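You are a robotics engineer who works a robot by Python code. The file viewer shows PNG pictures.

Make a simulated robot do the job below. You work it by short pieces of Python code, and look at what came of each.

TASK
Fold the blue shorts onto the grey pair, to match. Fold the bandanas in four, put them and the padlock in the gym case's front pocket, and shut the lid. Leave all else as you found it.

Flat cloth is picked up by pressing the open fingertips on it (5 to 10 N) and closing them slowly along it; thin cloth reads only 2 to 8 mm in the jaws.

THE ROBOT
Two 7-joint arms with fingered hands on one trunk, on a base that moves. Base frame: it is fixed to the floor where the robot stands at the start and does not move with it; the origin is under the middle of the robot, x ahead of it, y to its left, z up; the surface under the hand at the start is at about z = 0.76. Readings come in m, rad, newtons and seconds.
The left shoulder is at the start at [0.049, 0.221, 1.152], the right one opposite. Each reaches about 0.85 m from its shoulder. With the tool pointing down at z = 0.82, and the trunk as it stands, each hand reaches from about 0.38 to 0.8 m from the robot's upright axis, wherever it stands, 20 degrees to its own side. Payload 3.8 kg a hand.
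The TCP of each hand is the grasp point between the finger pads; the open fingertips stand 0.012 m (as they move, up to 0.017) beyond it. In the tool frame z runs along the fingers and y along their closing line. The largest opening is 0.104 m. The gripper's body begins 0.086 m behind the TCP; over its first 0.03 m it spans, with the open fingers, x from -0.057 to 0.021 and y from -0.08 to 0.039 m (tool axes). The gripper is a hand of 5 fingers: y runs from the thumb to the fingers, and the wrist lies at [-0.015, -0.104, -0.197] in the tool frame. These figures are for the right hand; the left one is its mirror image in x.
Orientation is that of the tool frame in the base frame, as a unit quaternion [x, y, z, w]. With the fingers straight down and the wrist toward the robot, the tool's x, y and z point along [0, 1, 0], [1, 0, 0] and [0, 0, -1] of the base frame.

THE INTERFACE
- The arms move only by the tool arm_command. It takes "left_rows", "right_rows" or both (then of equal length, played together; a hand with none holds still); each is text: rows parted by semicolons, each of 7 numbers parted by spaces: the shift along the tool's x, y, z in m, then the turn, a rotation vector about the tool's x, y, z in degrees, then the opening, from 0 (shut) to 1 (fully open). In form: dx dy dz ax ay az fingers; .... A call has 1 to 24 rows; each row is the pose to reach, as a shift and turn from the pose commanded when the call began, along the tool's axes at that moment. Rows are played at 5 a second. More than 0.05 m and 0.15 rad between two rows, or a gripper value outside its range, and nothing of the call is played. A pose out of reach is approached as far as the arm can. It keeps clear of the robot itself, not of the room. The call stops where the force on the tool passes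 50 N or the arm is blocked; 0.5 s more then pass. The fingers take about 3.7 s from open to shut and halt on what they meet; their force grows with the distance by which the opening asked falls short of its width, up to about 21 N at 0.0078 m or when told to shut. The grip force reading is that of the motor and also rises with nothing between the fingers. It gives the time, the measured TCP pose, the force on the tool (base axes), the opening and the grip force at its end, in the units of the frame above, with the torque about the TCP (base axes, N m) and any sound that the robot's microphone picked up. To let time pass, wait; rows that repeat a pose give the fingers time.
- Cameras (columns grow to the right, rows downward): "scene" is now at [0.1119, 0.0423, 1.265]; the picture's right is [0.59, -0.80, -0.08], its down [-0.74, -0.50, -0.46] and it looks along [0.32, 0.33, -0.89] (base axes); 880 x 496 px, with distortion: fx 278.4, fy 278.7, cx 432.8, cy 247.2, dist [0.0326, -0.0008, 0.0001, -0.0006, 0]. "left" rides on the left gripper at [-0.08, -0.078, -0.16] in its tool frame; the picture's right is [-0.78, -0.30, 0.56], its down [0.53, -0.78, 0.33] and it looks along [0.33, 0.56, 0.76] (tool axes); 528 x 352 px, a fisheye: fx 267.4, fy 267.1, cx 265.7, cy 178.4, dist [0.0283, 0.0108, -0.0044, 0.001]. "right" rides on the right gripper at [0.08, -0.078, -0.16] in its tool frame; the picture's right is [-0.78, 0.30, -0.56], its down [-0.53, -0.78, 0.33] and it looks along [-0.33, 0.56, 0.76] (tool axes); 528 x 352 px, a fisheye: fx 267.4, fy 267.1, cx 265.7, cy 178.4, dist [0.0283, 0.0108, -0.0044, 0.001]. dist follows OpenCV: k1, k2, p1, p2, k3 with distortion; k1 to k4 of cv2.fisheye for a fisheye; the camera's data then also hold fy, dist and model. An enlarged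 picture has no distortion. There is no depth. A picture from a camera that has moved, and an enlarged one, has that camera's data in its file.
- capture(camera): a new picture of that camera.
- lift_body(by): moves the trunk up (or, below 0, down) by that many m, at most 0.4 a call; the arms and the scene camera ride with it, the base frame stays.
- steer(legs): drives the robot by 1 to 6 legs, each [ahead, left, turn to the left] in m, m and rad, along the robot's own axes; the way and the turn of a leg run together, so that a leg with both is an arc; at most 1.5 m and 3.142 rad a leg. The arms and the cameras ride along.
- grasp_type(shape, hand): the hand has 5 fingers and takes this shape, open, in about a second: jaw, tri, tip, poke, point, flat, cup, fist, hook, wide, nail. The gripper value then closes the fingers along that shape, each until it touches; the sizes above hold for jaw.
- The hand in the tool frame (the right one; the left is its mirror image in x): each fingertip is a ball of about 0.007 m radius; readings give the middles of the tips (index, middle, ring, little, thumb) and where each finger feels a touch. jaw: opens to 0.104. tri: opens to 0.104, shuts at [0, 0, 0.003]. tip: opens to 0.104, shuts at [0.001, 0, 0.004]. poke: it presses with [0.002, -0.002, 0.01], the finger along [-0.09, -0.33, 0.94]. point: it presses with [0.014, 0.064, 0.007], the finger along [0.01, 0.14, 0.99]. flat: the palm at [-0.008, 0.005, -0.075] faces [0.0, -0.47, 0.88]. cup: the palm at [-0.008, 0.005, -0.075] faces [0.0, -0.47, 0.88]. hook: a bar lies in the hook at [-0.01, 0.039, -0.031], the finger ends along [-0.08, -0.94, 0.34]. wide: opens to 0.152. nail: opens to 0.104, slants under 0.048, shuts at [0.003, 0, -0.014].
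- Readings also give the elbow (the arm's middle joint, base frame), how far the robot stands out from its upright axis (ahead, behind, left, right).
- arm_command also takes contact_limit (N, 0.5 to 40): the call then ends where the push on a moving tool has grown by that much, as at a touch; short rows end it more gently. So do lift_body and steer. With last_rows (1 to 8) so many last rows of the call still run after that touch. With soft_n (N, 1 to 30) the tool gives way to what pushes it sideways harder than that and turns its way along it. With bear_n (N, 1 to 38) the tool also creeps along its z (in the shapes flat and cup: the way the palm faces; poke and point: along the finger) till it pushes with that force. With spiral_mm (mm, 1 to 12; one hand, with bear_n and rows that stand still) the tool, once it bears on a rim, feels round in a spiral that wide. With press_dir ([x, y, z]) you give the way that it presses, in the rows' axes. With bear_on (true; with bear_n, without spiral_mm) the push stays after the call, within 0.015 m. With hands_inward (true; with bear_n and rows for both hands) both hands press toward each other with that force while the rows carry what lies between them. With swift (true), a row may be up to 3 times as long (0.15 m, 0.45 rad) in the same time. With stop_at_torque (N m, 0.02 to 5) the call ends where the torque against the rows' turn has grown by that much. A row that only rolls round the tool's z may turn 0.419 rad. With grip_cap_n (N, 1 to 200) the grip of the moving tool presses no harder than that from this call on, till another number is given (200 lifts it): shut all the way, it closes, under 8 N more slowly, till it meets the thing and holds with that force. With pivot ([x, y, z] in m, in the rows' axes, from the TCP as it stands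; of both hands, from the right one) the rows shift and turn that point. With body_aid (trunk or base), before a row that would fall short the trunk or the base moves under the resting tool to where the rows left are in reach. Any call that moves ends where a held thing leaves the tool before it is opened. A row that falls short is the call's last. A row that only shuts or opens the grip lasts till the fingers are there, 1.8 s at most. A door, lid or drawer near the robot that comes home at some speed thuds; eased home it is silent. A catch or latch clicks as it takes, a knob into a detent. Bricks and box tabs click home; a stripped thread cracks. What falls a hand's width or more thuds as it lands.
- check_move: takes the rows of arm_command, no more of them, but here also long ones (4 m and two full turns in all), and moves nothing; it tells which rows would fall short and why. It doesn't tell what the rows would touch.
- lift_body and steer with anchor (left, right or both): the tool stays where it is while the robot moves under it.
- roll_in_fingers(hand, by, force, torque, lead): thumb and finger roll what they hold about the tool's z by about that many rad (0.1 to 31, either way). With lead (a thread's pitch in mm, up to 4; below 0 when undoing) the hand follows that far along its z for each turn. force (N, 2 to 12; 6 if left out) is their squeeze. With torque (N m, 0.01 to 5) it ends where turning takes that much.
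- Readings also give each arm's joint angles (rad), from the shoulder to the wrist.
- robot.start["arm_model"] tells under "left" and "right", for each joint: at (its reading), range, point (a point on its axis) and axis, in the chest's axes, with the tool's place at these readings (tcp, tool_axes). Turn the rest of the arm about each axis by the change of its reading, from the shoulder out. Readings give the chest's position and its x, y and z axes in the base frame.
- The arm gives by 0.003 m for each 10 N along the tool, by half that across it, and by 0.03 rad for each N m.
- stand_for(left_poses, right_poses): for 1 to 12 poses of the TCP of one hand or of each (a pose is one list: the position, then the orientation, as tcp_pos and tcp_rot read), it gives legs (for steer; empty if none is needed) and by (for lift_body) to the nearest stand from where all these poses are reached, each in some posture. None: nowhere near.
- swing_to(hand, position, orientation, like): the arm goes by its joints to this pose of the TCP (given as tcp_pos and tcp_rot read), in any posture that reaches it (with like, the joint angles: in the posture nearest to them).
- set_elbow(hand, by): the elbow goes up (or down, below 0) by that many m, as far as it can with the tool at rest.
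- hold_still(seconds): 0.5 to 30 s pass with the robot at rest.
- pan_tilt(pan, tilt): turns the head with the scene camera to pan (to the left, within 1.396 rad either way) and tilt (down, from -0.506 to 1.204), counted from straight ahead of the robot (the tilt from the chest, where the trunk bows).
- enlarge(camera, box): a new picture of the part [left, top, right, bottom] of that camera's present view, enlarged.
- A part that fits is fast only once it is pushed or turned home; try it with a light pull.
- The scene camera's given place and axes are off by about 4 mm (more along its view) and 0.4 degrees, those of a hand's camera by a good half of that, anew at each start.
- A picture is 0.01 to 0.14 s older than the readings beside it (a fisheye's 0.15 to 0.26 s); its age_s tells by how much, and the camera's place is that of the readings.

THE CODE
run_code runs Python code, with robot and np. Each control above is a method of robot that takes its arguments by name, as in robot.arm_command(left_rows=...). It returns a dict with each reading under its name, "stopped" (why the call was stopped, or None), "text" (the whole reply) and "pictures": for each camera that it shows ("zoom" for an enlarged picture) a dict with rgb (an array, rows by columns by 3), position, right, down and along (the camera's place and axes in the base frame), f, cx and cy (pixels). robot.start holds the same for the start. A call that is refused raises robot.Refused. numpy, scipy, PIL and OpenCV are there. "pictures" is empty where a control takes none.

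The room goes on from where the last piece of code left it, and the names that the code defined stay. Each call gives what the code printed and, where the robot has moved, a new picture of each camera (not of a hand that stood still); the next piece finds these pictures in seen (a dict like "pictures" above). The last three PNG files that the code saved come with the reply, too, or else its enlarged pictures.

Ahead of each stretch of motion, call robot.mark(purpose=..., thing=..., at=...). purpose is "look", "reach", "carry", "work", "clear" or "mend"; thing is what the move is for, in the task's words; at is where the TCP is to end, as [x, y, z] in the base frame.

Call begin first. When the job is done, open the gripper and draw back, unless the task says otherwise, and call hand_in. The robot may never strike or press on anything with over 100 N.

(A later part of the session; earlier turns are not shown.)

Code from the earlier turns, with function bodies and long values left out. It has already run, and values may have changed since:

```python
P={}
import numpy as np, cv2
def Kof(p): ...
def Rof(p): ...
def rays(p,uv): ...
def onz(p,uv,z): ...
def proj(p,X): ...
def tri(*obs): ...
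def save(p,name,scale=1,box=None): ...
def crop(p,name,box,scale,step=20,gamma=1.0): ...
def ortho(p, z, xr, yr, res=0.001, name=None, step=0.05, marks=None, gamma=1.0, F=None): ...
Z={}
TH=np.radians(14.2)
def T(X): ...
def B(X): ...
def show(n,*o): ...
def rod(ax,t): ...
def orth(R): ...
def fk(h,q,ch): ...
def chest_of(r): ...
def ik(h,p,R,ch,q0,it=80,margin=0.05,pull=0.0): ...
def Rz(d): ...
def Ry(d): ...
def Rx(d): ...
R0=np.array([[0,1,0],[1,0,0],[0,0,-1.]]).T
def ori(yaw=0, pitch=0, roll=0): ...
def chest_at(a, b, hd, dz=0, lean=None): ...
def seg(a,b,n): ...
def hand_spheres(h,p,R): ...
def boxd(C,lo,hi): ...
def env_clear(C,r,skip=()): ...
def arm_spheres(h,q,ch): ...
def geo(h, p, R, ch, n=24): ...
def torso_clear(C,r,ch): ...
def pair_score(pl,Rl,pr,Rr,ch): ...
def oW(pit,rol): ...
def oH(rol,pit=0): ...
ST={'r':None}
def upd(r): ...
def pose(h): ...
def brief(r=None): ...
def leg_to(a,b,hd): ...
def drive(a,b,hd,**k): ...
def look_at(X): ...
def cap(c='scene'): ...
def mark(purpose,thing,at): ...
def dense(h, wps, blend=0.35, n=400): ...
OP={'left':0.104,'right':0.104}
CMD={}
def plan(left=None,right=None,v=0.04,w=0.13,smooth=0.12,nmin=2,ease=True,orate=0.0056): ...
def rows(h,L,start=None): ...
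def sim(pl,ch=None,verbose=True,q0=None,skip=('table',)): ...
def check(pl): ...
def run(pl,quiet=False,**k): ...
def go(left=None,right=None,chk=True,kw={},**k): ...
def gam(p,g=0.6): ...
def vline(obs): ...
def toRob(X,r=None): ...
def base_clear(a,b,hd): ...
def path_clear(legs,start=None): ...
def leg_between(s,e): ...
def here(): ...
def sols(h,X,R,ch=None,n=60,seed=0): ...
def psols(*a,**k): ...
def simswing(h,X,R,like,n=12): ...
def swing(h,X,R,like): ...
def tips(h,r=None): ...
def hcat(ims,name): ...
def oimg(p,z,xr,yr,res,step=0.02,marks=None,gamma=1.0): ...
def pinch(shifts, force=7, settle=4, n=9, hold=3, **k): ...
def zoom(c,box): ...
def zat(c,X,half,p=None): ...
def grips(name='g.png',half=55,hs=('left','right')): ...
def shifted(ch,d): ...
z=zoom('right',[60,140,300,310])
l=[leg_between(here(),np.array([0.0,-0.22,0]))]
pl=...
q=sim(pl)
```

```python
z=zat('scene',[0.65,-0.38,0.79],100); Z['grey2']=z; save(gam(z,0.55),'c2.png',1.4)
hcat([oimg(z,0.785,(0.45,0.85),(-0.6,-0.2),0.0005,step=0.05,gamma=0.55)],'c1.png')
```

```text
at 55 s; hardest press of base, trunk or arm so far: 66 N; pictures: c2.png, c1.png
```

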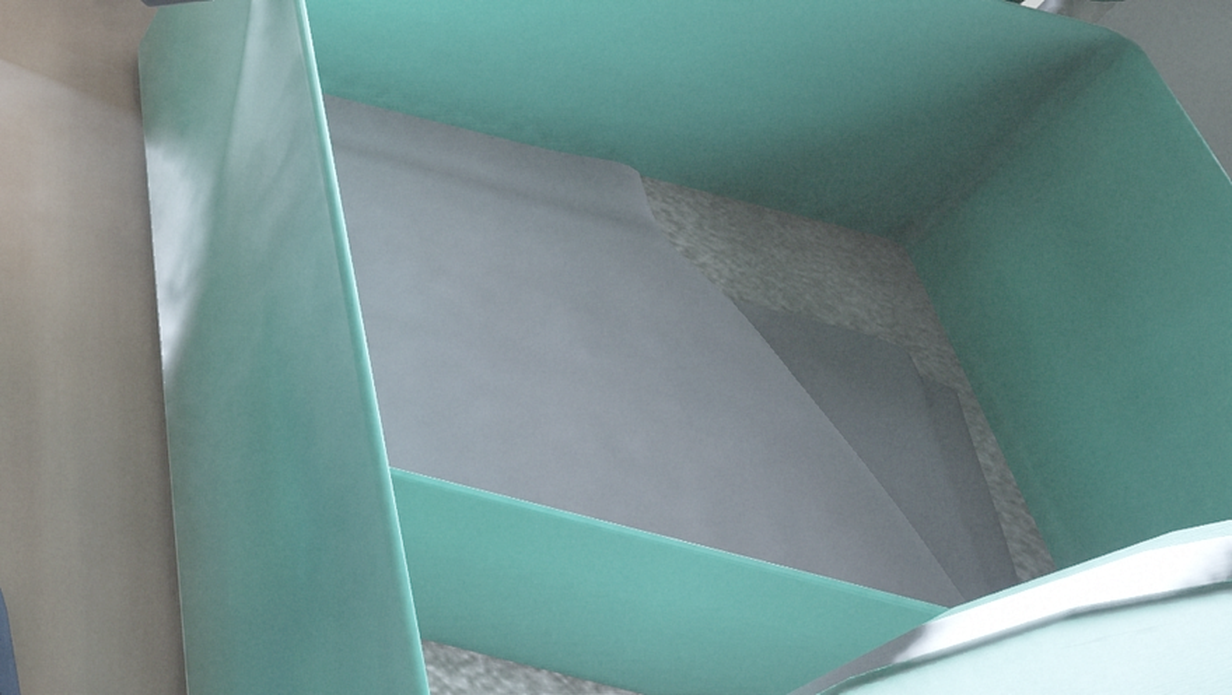

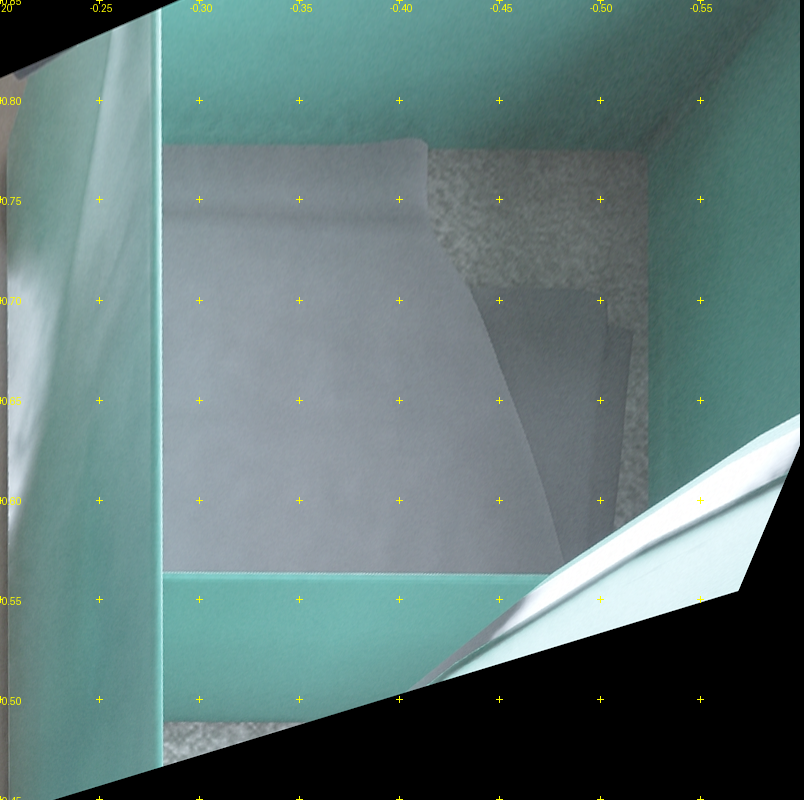

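```python
def chest_model(a,b,hd,z):
    lean=np.interp(z,[1.06,1.157,1.25,1.38],[14.5,7.5,3,0]); off=np.interp(z,[1.06,1.157,1.25,1.38],[0.034,0.012,0.0,-0.005])
    Rr=Rz(np.degrees(TH)+hd); return (B([a,b,0])+Rr@np.array([off,0,z]),Rr@Ry(lean))
def curpl(): return {h:[(*pose(h),OP[h])] for h in ('left','right')}
def planfrom(st,**k):
    for h in st: CMD[h]=st[h][-1][:2]
    pl=plan(**k); CMD.clear(); return pl
N1=np.array([0.01,-0.22,0.])
st=curpl(); q=None; s0=here()
for z in (1.1,1.15,1.2): q=sim(st,ch=chest_model(*s0,z),q0=q,verbose=(z==1.2))
for t in np.linspace(0,1,8)[1:]: q=sim(st,ch=chest_model(*(s0*(1-t)+N1*t),1.2),q0=q,verbose=t>0.4)
chN=chest_model(*N1,1.2)
pl1=planfrom(st,left=[([0.535,0.08,0.80],ori(-5),0.06)],right=[([0.535,-0.085,0.80],ori(22),0.06)]); q=sim(pl1,ch=chN,q0=q)
pl2=planfrom(pl1,left=[([0.5,0.08,1.0],ori(-5),0),([0.5,0.0,1.17],ori(-5),0),([0.5,-0.285,1.17],ori(-5,5),0),([0.745,-0.285,1.1],ori(-5,15),0),([0.7,-0.285,0.98],ori(-5,15),0),([0.545,-0.285,0.82],ori(-5,-12),0)],
  right=[([0.5,-0.085,1.0],ori(22),0),([0.5,-0.165,1.17],ori(22),0),([0.5,-0.45,1.17],ori(22,5),0),([0.745,-0.45,1.1],ori(22,15),0),([0.7,-0.45,0.98],ori(22,15),0),([0.545,-0.45,0.82],ori(22,-12),0)]); q=sim(pl2,ch=chN,q0=q)
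```

```text
1 rows {'left env': (0.165, 'shelf', 0.0), 'left err': (-0.0002, 0.0), 'left torso': (0.067, 0.0), 'right env': (0.033, 'shelf', 0.0), 'right err': (-0.0002, 0.0), 'right torso': (0.205, 0.0), 'arms': (0.194, 0.0)} {'left': array([ 1.42,  0.06, -1.63,  1.18,  1.43, -0.68, -0.08]), 'right': array([ 0.5 ,  1.43, -0.86,  1.55,  1.93, -0.31, -0.59])}
1 rows {'left env': (0.165, 'shelf', 0.0), 'left err': (-0.0002, 0.0), 'left torso': (0.147, 0.0), 'right env': (0.033, 'shelf', 0.0), 'right err': (-0.0, 0.0), 'right torso': (0.148, 0.0), 'arms': (0.194, 0.0)} {'left': array([ 1.46,  0.74, -1.67,  1.66,  1.31, -0.61,  0.13]), 'right': array([ 0.92,  0.78, -1.01,  1.34,  1.29, -0.61, -0.28])}
1 rows {'left env': (0.165, 'shelf', 0.0), 'left err': (-0.0002, 0.0), 'left torso': (0.17, 0.0), 'right env': (0.033, 'shelf', 0.0), 'right err': (-0.0, 0.0), 'right torso': (0.123, 0.0), 'arms': (0.194, 0.0)} {'left': array([ 1.45,  0.97, -1.68,  1.78,  1.3 , -0.59,  0.14]), 'right': array([ 1.  ,  0.56, -1.06,  1.22,  1.24, -0.64, -0.3 ])}
1 rows {'left env': (0.165, 'shelf', 0.0), 'left err': (-0.0, 0.0), 'left torso': (0.19, 0.0), 'right env': (0.033, 'shelf', 0.0), 'right err': (-0.0, 0.0), 'right torso': (0.096, 0.0), 'arms': (0.194, 0.0)} {'left': array([ 1.45,  1.2 , -1.69,  1.88,  1.31, -0.55,  0.11]), 'right': array([ 1.06,  0.35, -1.11,  1.07,  1.23, -0.65, -0.35])}
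1 rows {'left env': (0.165, 'shelf', 0.0), 'left err': (-0.0, 0.0), 'left torso': (0.204, 0.0), 'right env': (0.033, 'shelf', 0.0), 'right err': (-0.0, 0.0), 'right torso': (0.067, 0.0), 'arms': (0.194, 0.0)} {'left': array([ 1.43,  1.44, -1.71,  1.97,  1.36, -0.51,  0.04]), 'right': array([ 1.11,  0.12, -1.14,  0.89,  1.25, -0.65, -0.43])}
1 rows {'left env': (0.165, 'shelf', 0.0), 'left err': (-0.0, 0.0), 'left torso': (0.209, 0.0), 'right env': (0.033, 'shelf', 0.0), 'right err': (-0.0001, 0.0), 'right torso': (0.036, 0.0), 'arms': (0.194, 0.0)} {'left': array([ 1.41,  1.67, -1.73,  2.03,  1.47, -0.46, -0.09]), 'right': array([ 1.15, -0.14, -1.14,  0.62,  1.32, -0.64, -0.58])}
8 rows {'left env': (0.149, 'shelf', 7.0), 'left err': (-0.0001, 0.0), 'left torso': (0.189, 7.0), 'right env': (0.035, 'shelf', 0.0), 'right err': (-0.0001, 1.0), 'right torso': (0.037, 0.0), 'arms': (-0.01, 7.0)} {'left': array([ 1.32,  1.19, -1.74,  1.78,  0.75, -0.64,  0.95]), 'right': array([ 1.02,  0.06, -1.35,  1.29,  0.41, -1.1 ,  0.91])}
40 rows {'left env': (0.008, 'caseL', 39.0), 'left err': (-0.0002, 1.0), 'left torso': (0.059, 29.0), 'right env': (0.028, 'lid', 29.0), 'right err': (-0.0001, 1.0), 'right torso': (0.053, 0.0), 'arms': (-0.023, 39.0)} {'left': array([ 1.44,  0.15, -1.76,  1.3 ,  0.98, -1.13,  1.25]), 'right': array([ 0.67,  0.76, -0.68,  1.63,  0.86, -1.23,  0.14])}
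at 55 s; hardest press of base, trunk or arm so far: 66 N; pictures: none, as the robot has not moved
```

```python
mark('reach','blue shorts, middle line',[0.535,-0.085,0.80])
r=upd(robot.lift_body(by=0.14,anchor='both')); brief()
if not r['stopped']:
    l=[leg_between(here(),np.array([0.005,-0.2,0.]))]; pc=path_clear(l); print(pc)
    r=upd(robot.steer(legs=l,anchor='both')); brief()
    r=look_at([0.55,-0.13,0.8])
```

```text
t 57.7 stopped: None
  left T [0.4513 0.1401 0.8797] z [ 0.08 -0.04 -1.  ] y [ 0.9  -0.42  0.09] F [-0.3  0.5 -0.2] open 0.0593 grip 0.1 elbow [0.03 0.28 1.13] q [ 1.39  0.01 -1.61  1.08  1.48 -0.68 -0.18]
  right T [ 0.6292 -0.05    0.8281] z [ 0.1   0.18 -0.98] y [0.49 0.85 0.21] F [0.6 0.2 0.4] open 0.0589 grip 0.1 elbow [ 0.35 -0.38  1.15] q [ 0.57  1.4  -0.93  1.49  1.96 -0.31 -0.64]
  robot T [-0.059 -0.079] hd 43.8 chest z 1.2068 lean 4.9
  > hardest press of base, trunk or arm so far: 66 N
  > stops so far: 1
([array([0.165, 0.167, 0.165, 0.162, 0.156, 0.148, 0.137, 0.127, 0.119, 0.11 , 0.103])], (np.float64(0.005), np.float64(-0.2), np.float64(-0.0)))
t 64.4 stopped: None
  left T [0.4499 0.142  0.8799] z [ 0.09 -0.04 -1.  ] y [ 0.9  -0.42  0.1 ] F [-0.1  0.2  0. ] open 0.0593 grip 0.1 elbow [0.06 0.31 1.19] q [ 1.3   1.57 -1.64  2.    1.35 -0.45  0.04]
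  right T [ 0.629  -0.0473  0.8294] z [ 0.1   0.18 -0.98] y [0.48 0.85 0.21] F [ 0.2 -0.  -0.3] open 0.0589 grip 0.2 elbow [ 0.3  -0.34  1.08] q [ 1.16 -0.16 -1.1   0.49  1.43 -0.65 -0.76]
  robot T [ 0.004 -0.2  ] hd 0.8 chest z 1.2087 lean 4.8
  > hardest press of base, trunk or arm so far: 66 N
  > stops so far: 1
at 66 s; hardest press of base, trunk or arm so far: 66 N; pictures: scene
```

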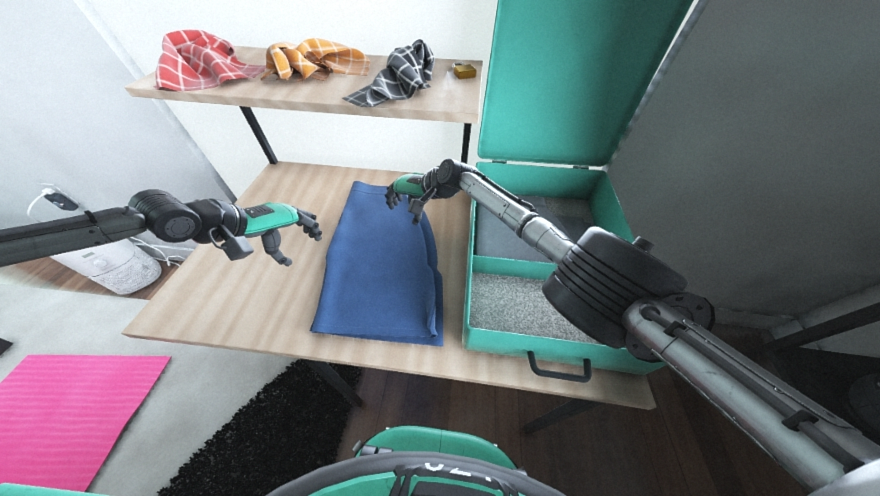

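```python
P['i']=cap()
z1=zat('scene',[0.53,0.0,0.77],165); z2=zat('scene',[0.55,-0.38,0.8],190); Z['sh']=z1; Z['case']=z2
hcat([oimg(z1,0.768,(0.27,0.87),(-0.22,0.2),0.0008,step=0.05,gamma=0.7),oimg(z2,0.88,(0.27,0.87),(-0.6,-0.17),0.0008,step=0.05,gamma=0.6),oimg(z2,0.785,(0.27,0.87),(-0.6,-0.17),0.0008,step=0.05,gamma=0.6)],'c1.png')
for yl,yr in [(-5,22),(-8,25),(-10,28)]:
    pl=plan(left=[([0.535,0.08,0.80],ori(yl),0.06)],right=[([0.535,-0.085,0.80],ori(yr),0.06)]); sim(pl); check(pl)
```

```text
8 rows {'left env': (0.149, 'shelf', 7.0), 'left err': (-0.0001, 0.0), 'left torso': (0.18, 7.0), 'right env': (0.034, 'shelf', 0.0), 'right err': (-0.0002, 4.0), 'right torso': (0.036, 0.0), 'arms': (-0.01, 7.0)} {'left': array([ 1.21,  1.08, -1.62,  1.7 ,  0.74, -0.68,  0.93]), 'right': array([ 1.03,  0.12, -1.37,  1.28,  0.45, -1.05,  0.91])}
check: every row is in reach
7 rows {'left env': (0.148, 'shelf', 6.0), 'left err': (-0.0001, 0.0), 'left torso': (0.18, 6.0), 'right env': (0.035, 'shelf', 0.0), 'right err': (-0.0002, 4.0), 'right torso': (0.037, 0.0), 'arms': (-0.001, 6.0)} {'left': array([ 1.22,  1.09, -1.63,  1.69,  0.79, -0.64,  0.84]), 'right': array([ 1.04,  0.13, -1.38,  1.28,  0.49, -1.02,  0.85])}
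check: every row is in reach
7 rows {'left env': (0.147, 'shelf', 6.0), 'left err': (-0.0001, 0.0), 'left torso': (0.18, 6.0), 'right env': (0.034, 'shelf', 0.0), 'right err': (-0.0001, 3.0), 'right torso': (0.037, 0.0), 'arms': (0.008, 6.0)} {'left': array([ 1.22,  1.09, -1.63,  1.68,  0.82, -0.62,  0.78]), 'right': array([ 1.05,  0.14, -1.38,  1.28,  0.53, -0.98,  0.79])}
check: every row is in reach
at 66 s; hardest press of base, trunk or arm so far: 66 N; pictures: scene, c1.png
```

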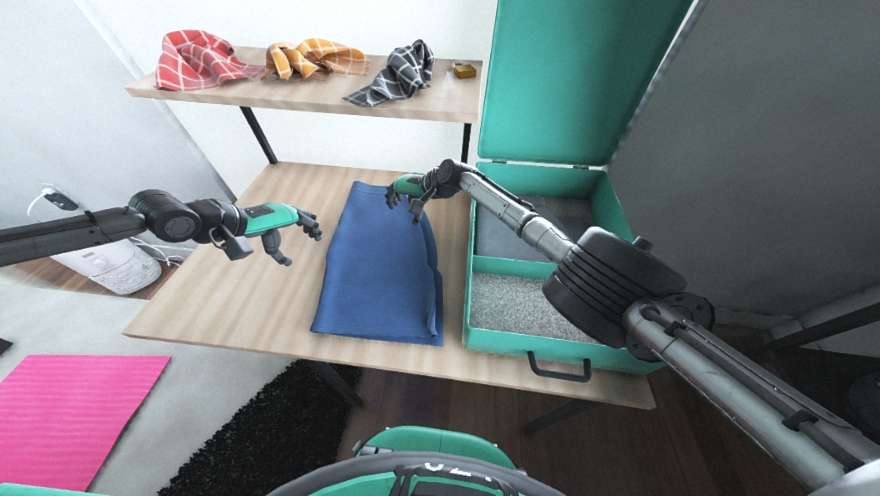

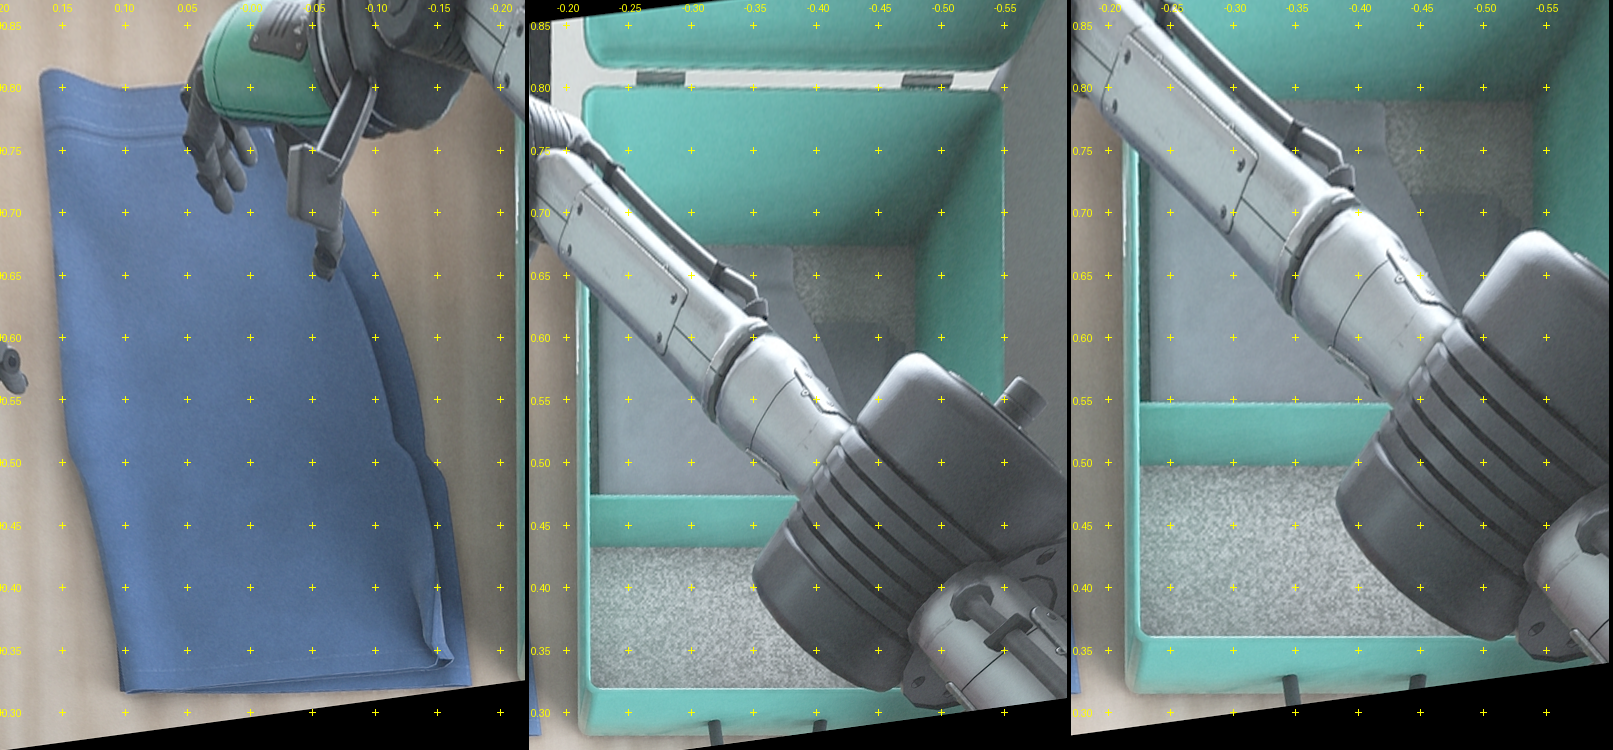

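```python
pl=plan(left=[([0.533,0.087,0.81],ori(-6),0.07),([0.533,0.085,0.784],ori(-6),0.07)],right=[([0.548,-0.081,0.81],ori(26),0.07),([0.545,-0.083,0.784],ori(26),0.07)],v=[0.035,0.015]); sim(pl)
if check(pl):
    mark('reach','blue shorts, middle line',[0.545,-0.083,0.784]); r=run(pl)
    mark('work','pinch the blue shorts at the middle line',[0.545,-0.083,0.78])
    r=pinch({'left':[0,0,0],'right':[0,0,0]},force=9,settle=5,n=13,hold=3)
    grips(half=90)
    z=zat('scene',[0.54,0.0,0.78],110); save(gam(z,0.7),'c2.png',1.3)
```

```text
9 rows {'left env': (0.15, 'shelf', 5.0), 'left err': (-0.0002, 7.0), 'left torso': (0.179, 7.0), 'right env': (0.033, 'shelf', 0.0), 'right err': (-0.0002, 4.0), 'right torso': (0.036, 0.0), 'arms': (-0.001, 6.0)} {'left': array([ 1.19,  1.07, -1.63,  1.66,  0.73, -0.63,  0.91]), 'right': array([ 1.05,  0.09, -1.4 ,  1.18,  0.51, -0.94,  0.82])}
check: every row is in reach
t 68.1 stopped: None
  left T [0.5331 0.0855 0.7843] z [ 0. -0. -1.] y [ 0.99 -0.1   0.  ] F [-0.1  0.3 -0.2] open 0.0697 grip 0.0 elbow [0.18 0.27 1.13] q [ 1.15  1.08 -1.59  1.66  0.73 -0.64  0.9 ]
  right T [ 0.545  -0.0826  0.7834] z [-0.  0. -1.] y [ 0.9   0.44 -0.  ] F [-0.  -0.1  0. ] open 0.0685 grip 0.1 elbow [ 0.3  -0.42  1.06] q [ 1.13  0.1  -1.52  1.18  0.59 -0.91  0.89]
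  robot T [ 0.004 -0.2  ] hd 0.8 chest z 1.2089 lean 4.8
  > left joints allow a turn about the tool's z of: [0.175, -2.618]
  > right joints allow a turn about the tool's z of: [1.047, -1.222]
  > hardest press of base, trunk or arm so far: 66 N
  > stops so far: 1
t 74.0 stopped: None
  left T [0.5343 0.0821 0.7782] z [ 0.01 -0.   -1.  ] y [ 0.99 -0.11  0.01] F [ 0.8 -2.3  8.1] open 0.0147 grip 21.3 elbow [0.18 0.26 1.12] q [ 1.13  1.06 -1.58  1.65  0.7  -0.62  0.91]
  right T [ 0.545  -0.0792  0.7744] z [ 0.01  0.01 -1.  ] y [0.9  0.44 0.01] F [1.8 3.3 9.6] open 0.0145 grip 21.2 elbow [ 0.29 -0.41  1.05] q [ 1.11  0.09 -1.52  1.15  0.56 -0.87  0.89]
  robot T [ 0.004 -0.2  ] hd 0.8 chest z 1.2089 lean 4.7
  > left joints allow a turn about the tool's z of: [0.175, -2.618]
  > right joints allow a turn about the tool's z of: [1.047, -1.047]
  > hardest press of base, trunk or arm so far: 66 N
  > stops so far: 1
at 74 s; hardest press of base, trunk or arm so far: 66 N; pictures: scene, right, left, g.png, c2.png
```

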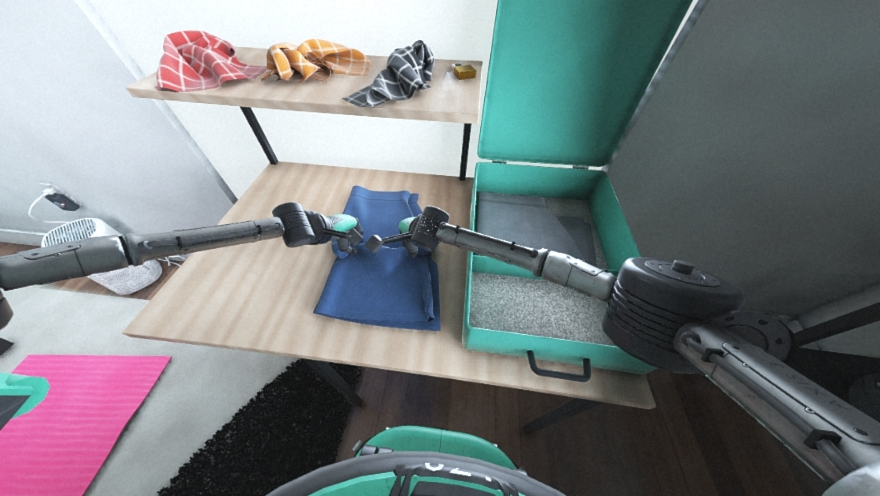

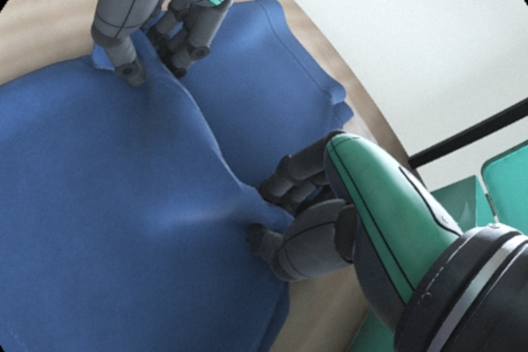

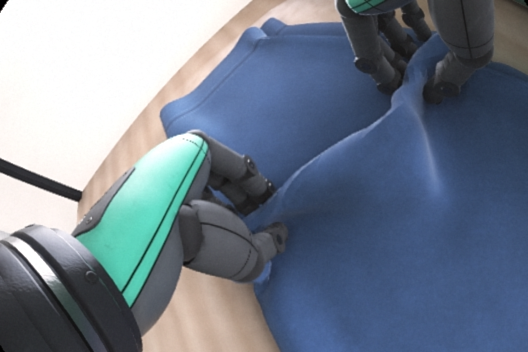

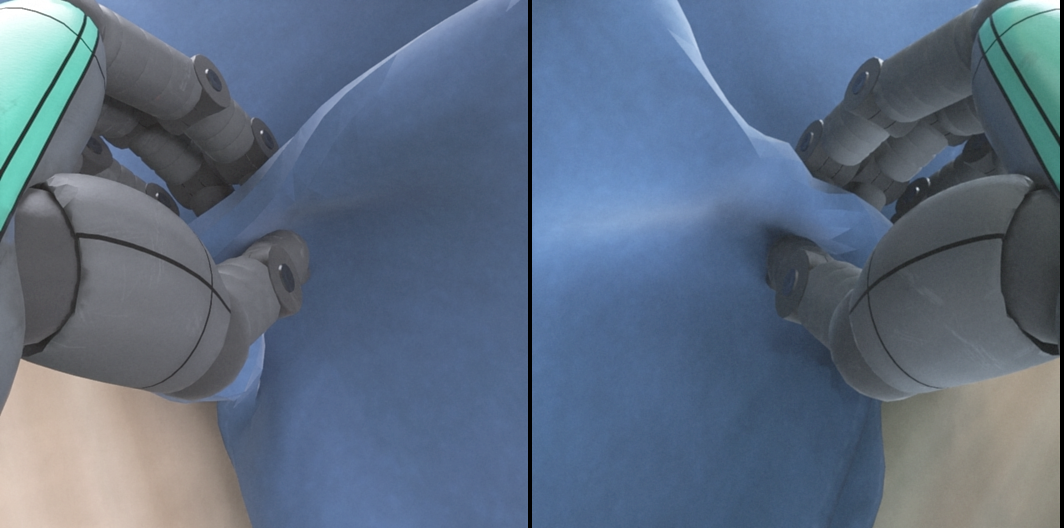

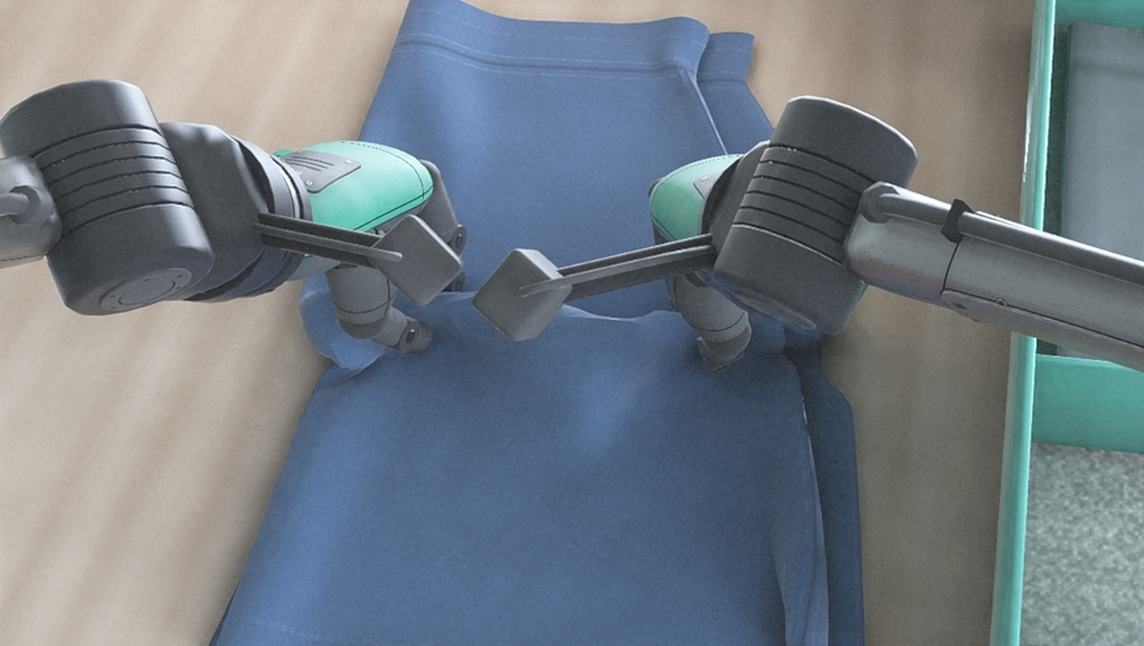

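```python
pl=plan(left=[([0.525,0.082,0.92],ori(-6),0)],right=[([0.532,-0.079,0.918],ori(26),0)],v=0.025); sim(pl)
if check(pl):
    mark('carry','blue shorts',[0.532,-0.079,0.918]); r=run(pl)
    z=zat('scene',[0.53,0.0,0.84],140); save(gam(z,0.7),'c2.png',1.3)
```

```text
8 rows {'left env': (0.08, 'shelf', 7.0), 'left err': (-0.0, 0.0), 'left torso': (0.178, 0.0), 'right env': (0.048, 'caseL', 0.0), 'right err': (-0.0, 0.0), 'right torso': (0.06, 0.0), 'arms': (-0.007, 6.0)} {'left': array([ 1.36,  1.23, -1.5 ,  1.91,  0.98, -0.9 ,  0.75]), 'right': array([ 1.29,  0.18, -1.4 ,  1.46,  0.72, -1.19,  0.89])}
check: every row is in reach
t 76.2 stopped: None
  left T [0.5249 0.0829 0.9134] z [-0.01  0.   -1.  ] y [ 0.99 -0.1  -0.01] F [ 0.1 -3.5 -1.1] open 0.009 grip 21.0 elbow [0.15 0.29 1.17] q [ 1.32  1.23 -1.46  1.91  0.97 -0.9   0.75]
  right T [ 0.533  -0.0806  0.9112] z [-0.01 -0.01 -1.  ] y [ 0.9   0.44 -0.02] F [-0.1  3.7 -1.1] open 0.009 grip 21.0 elbow [ 0.32 -0.44  1.1 ] q [ 1.28  0.18 -1.4   1.45  0.72 -1.2   0.87]
  robot T [ 0.004 -0.2  ] hd 0.8 chest z 1.2089 lean 4.8
  > left joints allow a turn about the tool's z of: [3.142, -2.618]
  > right joints allow a turn about the tool's z of: [1.396, -1.571]
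  > hardest press of base, trunk or arm so far: 66 N
  > stops so far: 1
at 77 s; hardest press of base, trunk or arm so far: 66 N; pictures: scene, right, left, c2.png
```

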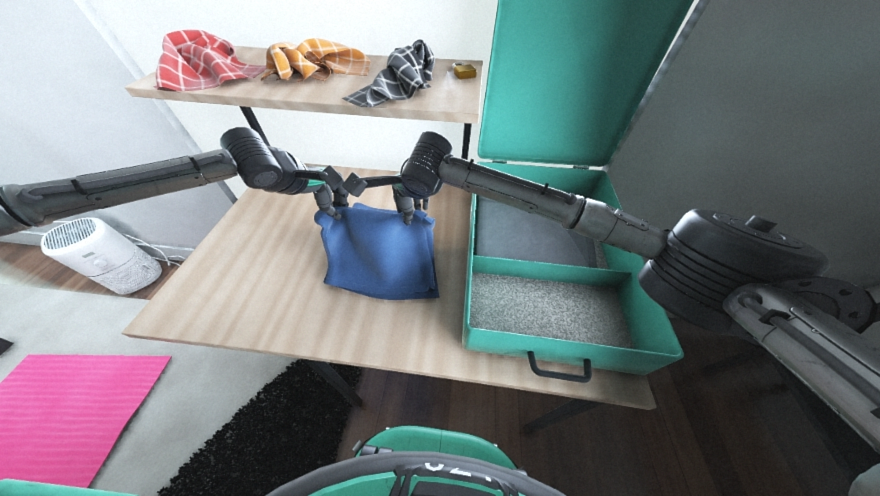

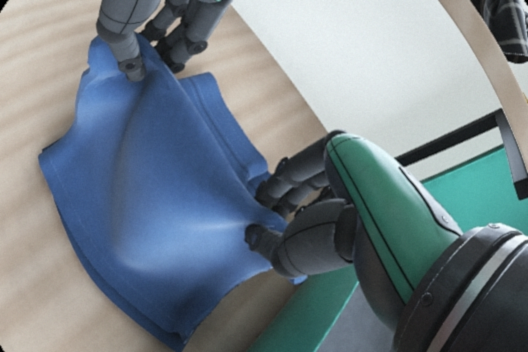

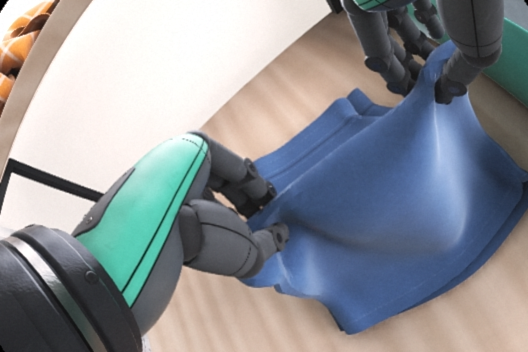

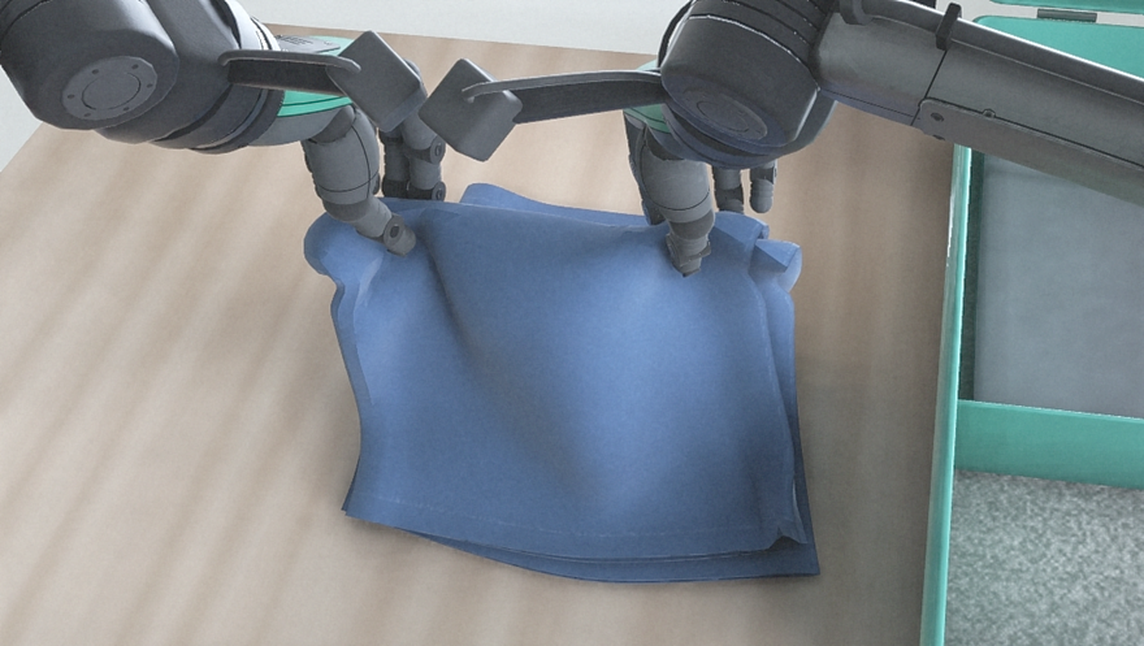

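```python
pl=plan(left=[([0.50,0.08,1.05],ori(-8),0),([0.50,-0.01,1.15],ori(-9),0),([0.51,-0.27,1.155],ori(-10,3),0),([0.60,-0.298,1.15],ori(-10,8),0),([0.70,-0.298,1.13],ori(-10,12),0)],
  right=[([0.505,-0.08,1.05],ori(26),0),([0.50,-0.17,1.15],ori(25),0),([0.51,-0.43,1.155],ori(24,3),0),([0.60,-0.458,1.15],ori(24,8),0),([0.70,-0.458,1.13],ori(24,12),0)],v=[0.035,0.035,0.035,0.03,0.025]); sim(pl)
if check(pl):
    mark('carry','blue shorts',[0.70,-0.458,1.13]); r=run(pl)
    r=look_at([0.68,-0.38,0.95])
    z=zat('scene',[0.68,-0.38,0.95],170); save(gam(z,0.7),'c2.png',1.3)
```

```text
25 rows {'left env': (0.061, 'lid', 24.0), 'left err': (-0.0001, 24.0), 'left torso': (0.045, 24.0), 'right env': (0.055, 'shelf', 2.0), 'right err': (-0.0, 0.0), 'right torso': (0.08, 0.0), 'arms': (-0.006, 1.0)} {'left': array([ 1.77, -0.12, -1.41,  0.72,  0.99, -1.08,  0.75]), 'right': array([ 1.43,  0.72, -0.85,  1.16,  1.25, -1.16, -0.11])}
check: every row is in reach
t 82.9 stopped: None
  left T [ 0.7    -0.2963  1.1308] z [ 0.21 -0.04 -0.98] y [ 0.96 -0.17  0.21] F [-0.7  0.1 -0.9] open 0.0074 grip 20.8 elbow [ 0.32 -0.03  1.25] q [ 1.8  -0.1  -1.49  0.74  1.06 -1.05  0.77]
  right T [ 0.7005 -0.4572  1.1313] z [ 0.19  0.08 -0.98] y [0.89 0.4  0.21] F [ 0.2  0.1 -0.8] open 0.0069 grip 21.2 elbow [ 0.28 -0.59  1.17] q [ 1.44  0.72 -0.86  1.16  1.25 -1.16 -0.11]
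  robot T [ 0.004 -0.2  ] hd 0.8 chest z 1.2094 lean 4.7
  > left joints allow a turn about the tool's z of: [0.698, -0.524]
  > right joints allow a turn about the tool's z of: [1.92, -0.698]
  > hardest press of base, trunk or arm so far: 66 N
  > stops so far: 1
at 85 s; hardest press of base, trunk or arm so far: 66 N; pictures: scene, right, left, c2.png
```

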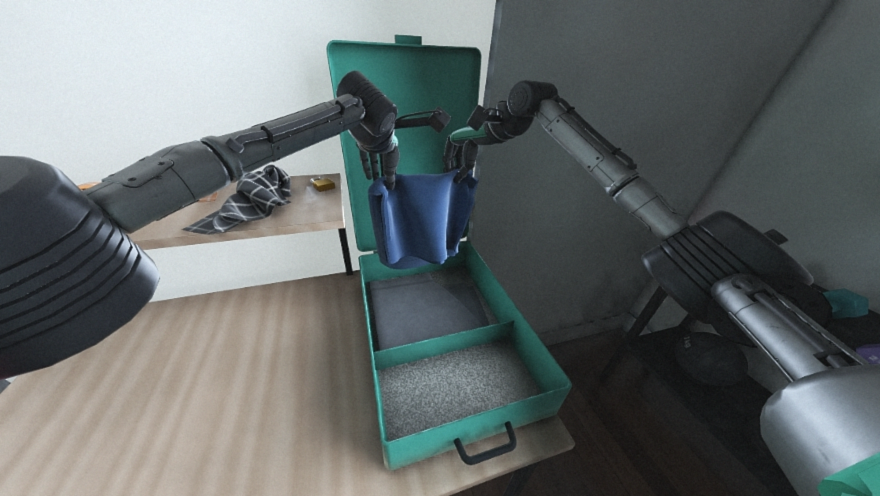

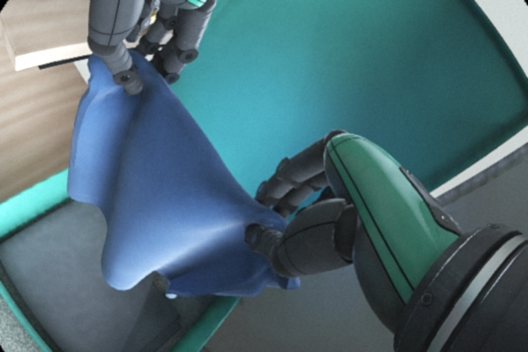

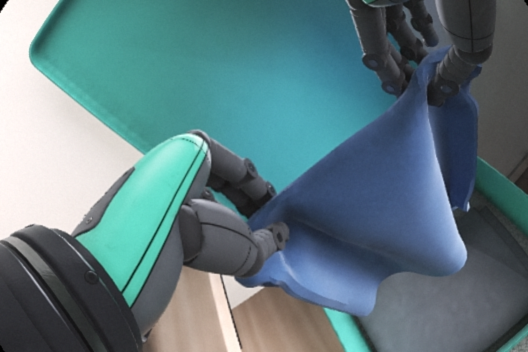

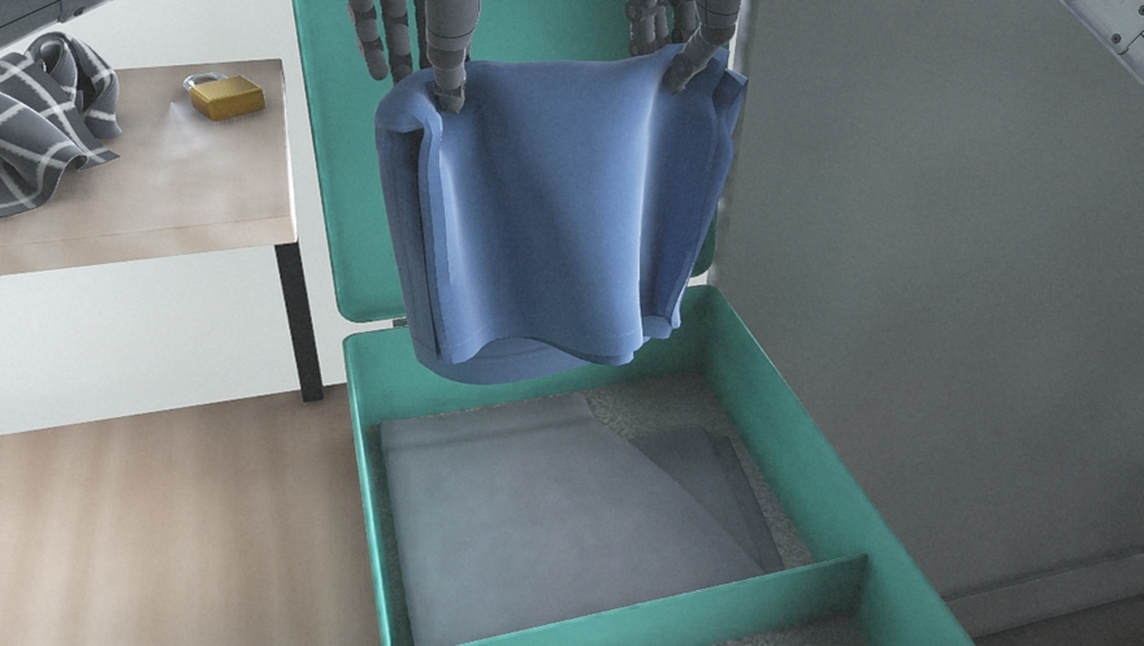

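```python
pL,pR=cap('left'),cap('right'); pS=cap()
show('hem L',(z,(455/1.3,360/1.3)),(pL,(374,314)),(pR,(70,195)))
show('hem bulge',(z,(625/1.3,362/1.3)),(pL,(463,268)),(pR,(113,288)))
show('hem R',(z,(678/1.3,325/1.3)),(pL,(468,210)),(pR,(172,296)))
# waist bottom: intersect scene rays with planes a=const
for uv in [(415,355),(480,384),(560,368)]:
    v=T(rays(z,np.array(uv)/1.3)[0]); o=T(z['position']); print(uv,[(o+v*(a-o[0])/v[0]).round(3) for a in (0.70,0.73,0.76)])
a=zoom('left',[230,130,520,340]); b=zoom('right',[40,100,320,330]); hcat([gam(a),gam(b)],'c1.png')
```

```text
hem L base [ 0.7074 -0.123   0.9478] T [ 0.6556 -0.2928  0.9478] [0.006, 0.0053, 0.0068]
hem bulge base [ 0.7155 -0.2424  0.9404] T [ 0.6342 -0.4105  0.9404] [0.0048, 0.007, 0.0096]
hem R base [ 0.7819 -0.2857  0.9259] T [ 0.6879 -0.4687  0.9259] [0.002, 0.0084, 0.0082]
(415, 355) [array([ 0.7  , -0.264,  0.928]), array([ 0.73 , -0.266,  0.906]), array([ 0.76 , -0.268,  0.883])]
(480, 384) [array([ 0.7  , -0.311,  0.891]), array([ 0.73 , -0.315,  0.866]), array([ 0.76 , -0.32 ,  0.842])]
(560, 368) [array([ 0.7  , -0.375,  0.894]), array([ 0.73 , -0.383,  0.87 ]), array([ 0.76 , -0.391,  0.845])]
at 88 s; hardest press of base, trunk or arm so far: 66 N; pictures: c1.png
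```

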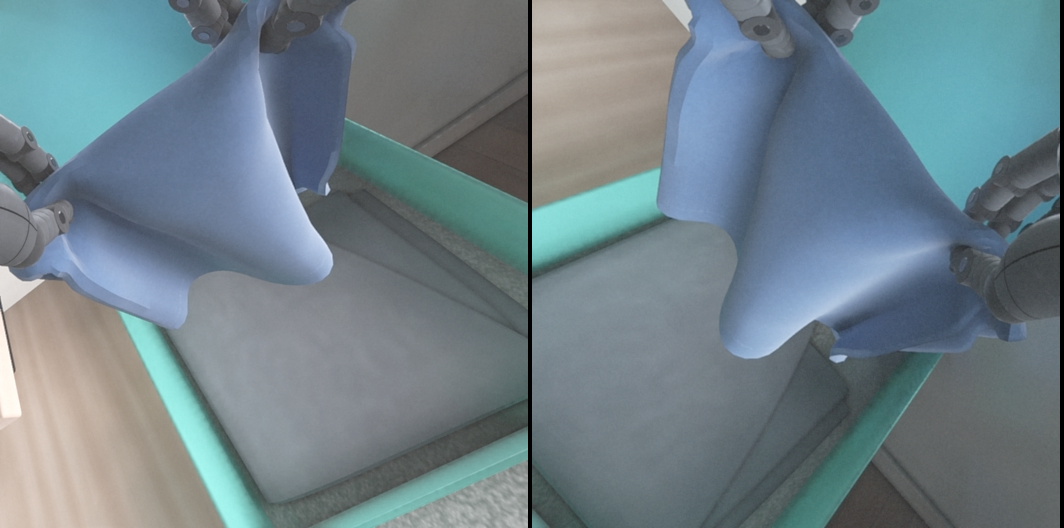

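```python
hcat([oimg(a,0.783,(0.48,0.82),(-0.58,-0.2),0.0006,step=0.05,gamma=0.55)],'c1.png')
show('lid tab L',(P['b'],(615,54)),(pS,(395,35))); show('lid tab R',(P['b'],(645,52)),(pS,(421,36)))
show('lid TL',(P['b'],(545,69)),(pS,(328,42)),(pL,(29,58))); 
pl=plan(left=[([0.745,-0.298,1.07],ori(-10,32),0),([0.748,-0.298,1.0],ori(-10,35),0),([0.65,-0.298,0.915],ori(-10,20),0),([0.56,-0.298,0.835],ori(-10,0),0)],
  right=[([0.745,-0.458,1.07],Ry(0)@Rz(14.2)@Ry(-32)@Rz(22)@R0,0),([0.748,-0.458,1.0],Rz(14.2)@Ry(-35)@Rz(22)@R0,0),([0.65,-0.458,0.915],Rz(14.2)@Ry(-20)@Rz(22)@R0,0),([0.56,-0.458,0.835],ori(22),0)],v=[0.025,0.025,0.035,0.03]); sim(pl); check(pl)
```

```text
lid tab L base [ 0.9557 -0.131   1.3837] T [ 0.8944 -0.3615  1.3837] [0.0021, 0.0021]
lid tab R base [ 0.9685 -0.1876  1.3835] T [ 0.8929 -0.4195  1.3835] [0.0027, 0.0027]
lid TL base [0.9012 0.0042 1.3636] T [ 0.8747 -0.217   1.3636] [0.0012, 0.0053, 0.0041]
16 rows {'left env': (0.017, 'shelf', 6.0), 'left err': (-0.0001, 0.0), 'left torso': (0.047, 0.0), 'right env': (0.025, 'caseR', 15.0), 'right err': (-0.0001, 0.0), 'right torso': (0.148, 0.0), 'arms': (-0.009, 14.0)} {'left': array([ 1.41,  0.08, -1.78,  1.25,  0.76, -1.02,  1.31]), 'right': array([ 0.81,  1.  , -0.97,  1.64,  1.02, -0.81,  0.21])}
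check: every row is in reach
at 92 s; hardest press of base, trunk or arm so far: 66 N; pictures: scene, c1.png
```

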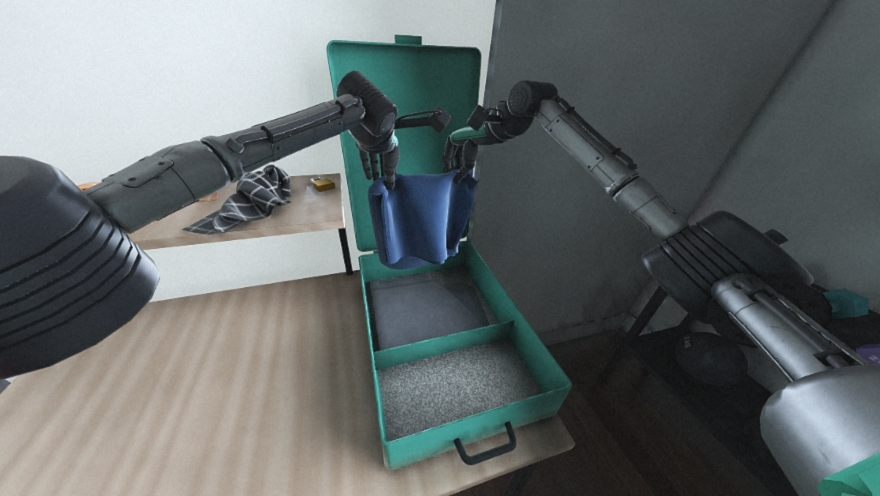

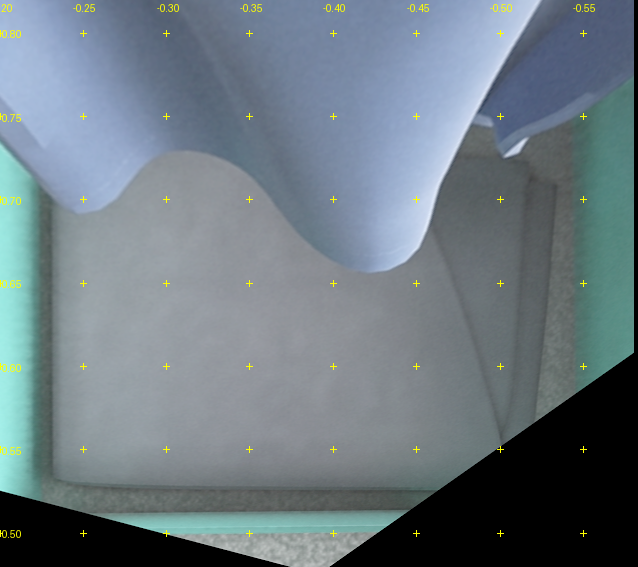

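```python
def oP(yaw,pit,rol=0): return Rz(np.degrees(TH))@Rx(rol)@Ry(-pit)@Rz(yaw)@R0
pl=plan(left=[([0.745,-0.298,1.08],oP(-10,30),0),([0.752,-0.298,1.0],oP(-10,35),0),([0.65,-0.298,0.915],oP(-10,22),0),([0.56,-0.298,0.838],oP(-10,5),0)],
  right=[([0.745,-0.459,1.08],oP(24,30),0),([0.752,-0.459,1.0],oP(24,35),0),([0.65,-0.459,0.915],oP(24,22),0),([0.56,-0.459,0.838],oP(24,5),0)],v=[0.025,0.02,0.035,0.03]); sim(pl)
if check(pl):
    mark('carry','blue shorts onto the grey pair',[0.56,-0.459,0.838]); r=run(pl)
    z=zat('scene',[0.63,-0.38,0.8],120); save(gam(z,0.6),'c2.png',1.3)
```

```text
17 rows {'left env': (0.026, 'caseL', 16.0), 'left err': (-0.0001, 0.0), 'left torso': (0.046, 0.0), 'right env': (0.024, 'lid', 6.0), 'right err': (-0.0, 0.0), 'right torso': (0.148, 0.0), 'arms': (-0.004, 16.0)} {'left': array([ 1.42,  0.09, -1.82,  1.31,  0.64, -1.03,  1.42]), 'right': array([ 0.75,  1.04, -0.94,  1.69,  0.96, -0.72,  0.2 ])}
check: every row is in reach
t 99.0 stopped: None
  left T [ 0.5608 -0.2978  0.8375] z [ 0.09  0.   -1.  ] y [ 0.98 -0.17  0.09] F [ 0.4  0.2 -0.1] open 0.0071 grip 21.6 elbow [0.31 0.03 1.09] q [ 1.26  0.11 -1.61  1.31  0.49 -1.11  1.28]
  right T [ 0.5602 -0.4579  0.8382] z [ 0.09  0.   -1.  ] y [0.91 0.4  0.09] F [ 0.7 -0.2  0. ] open 0.0069 grip 21.0 elbow [ 0.16 -0.66  1.08] q [ 0.74  1.04 -0.93  1.69  0.96 -0.71  0.21]
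  robot T [ 0.004 -0.2  ] hd 0.8 chest z 1.2093 lean 4.7
  > left joints allow a turn about the tool's z of: [1.745, -1.047]
  > right joints allow a turn about the tool's z of: [3.316, -2.094]
  > hardest press of base, trunk or arm so far: 66 N
  > stops so far: 1
at 99 s; hardest press of base, trunk or arm so far: 66 N; pictures: scene, right, left, c2.png
```

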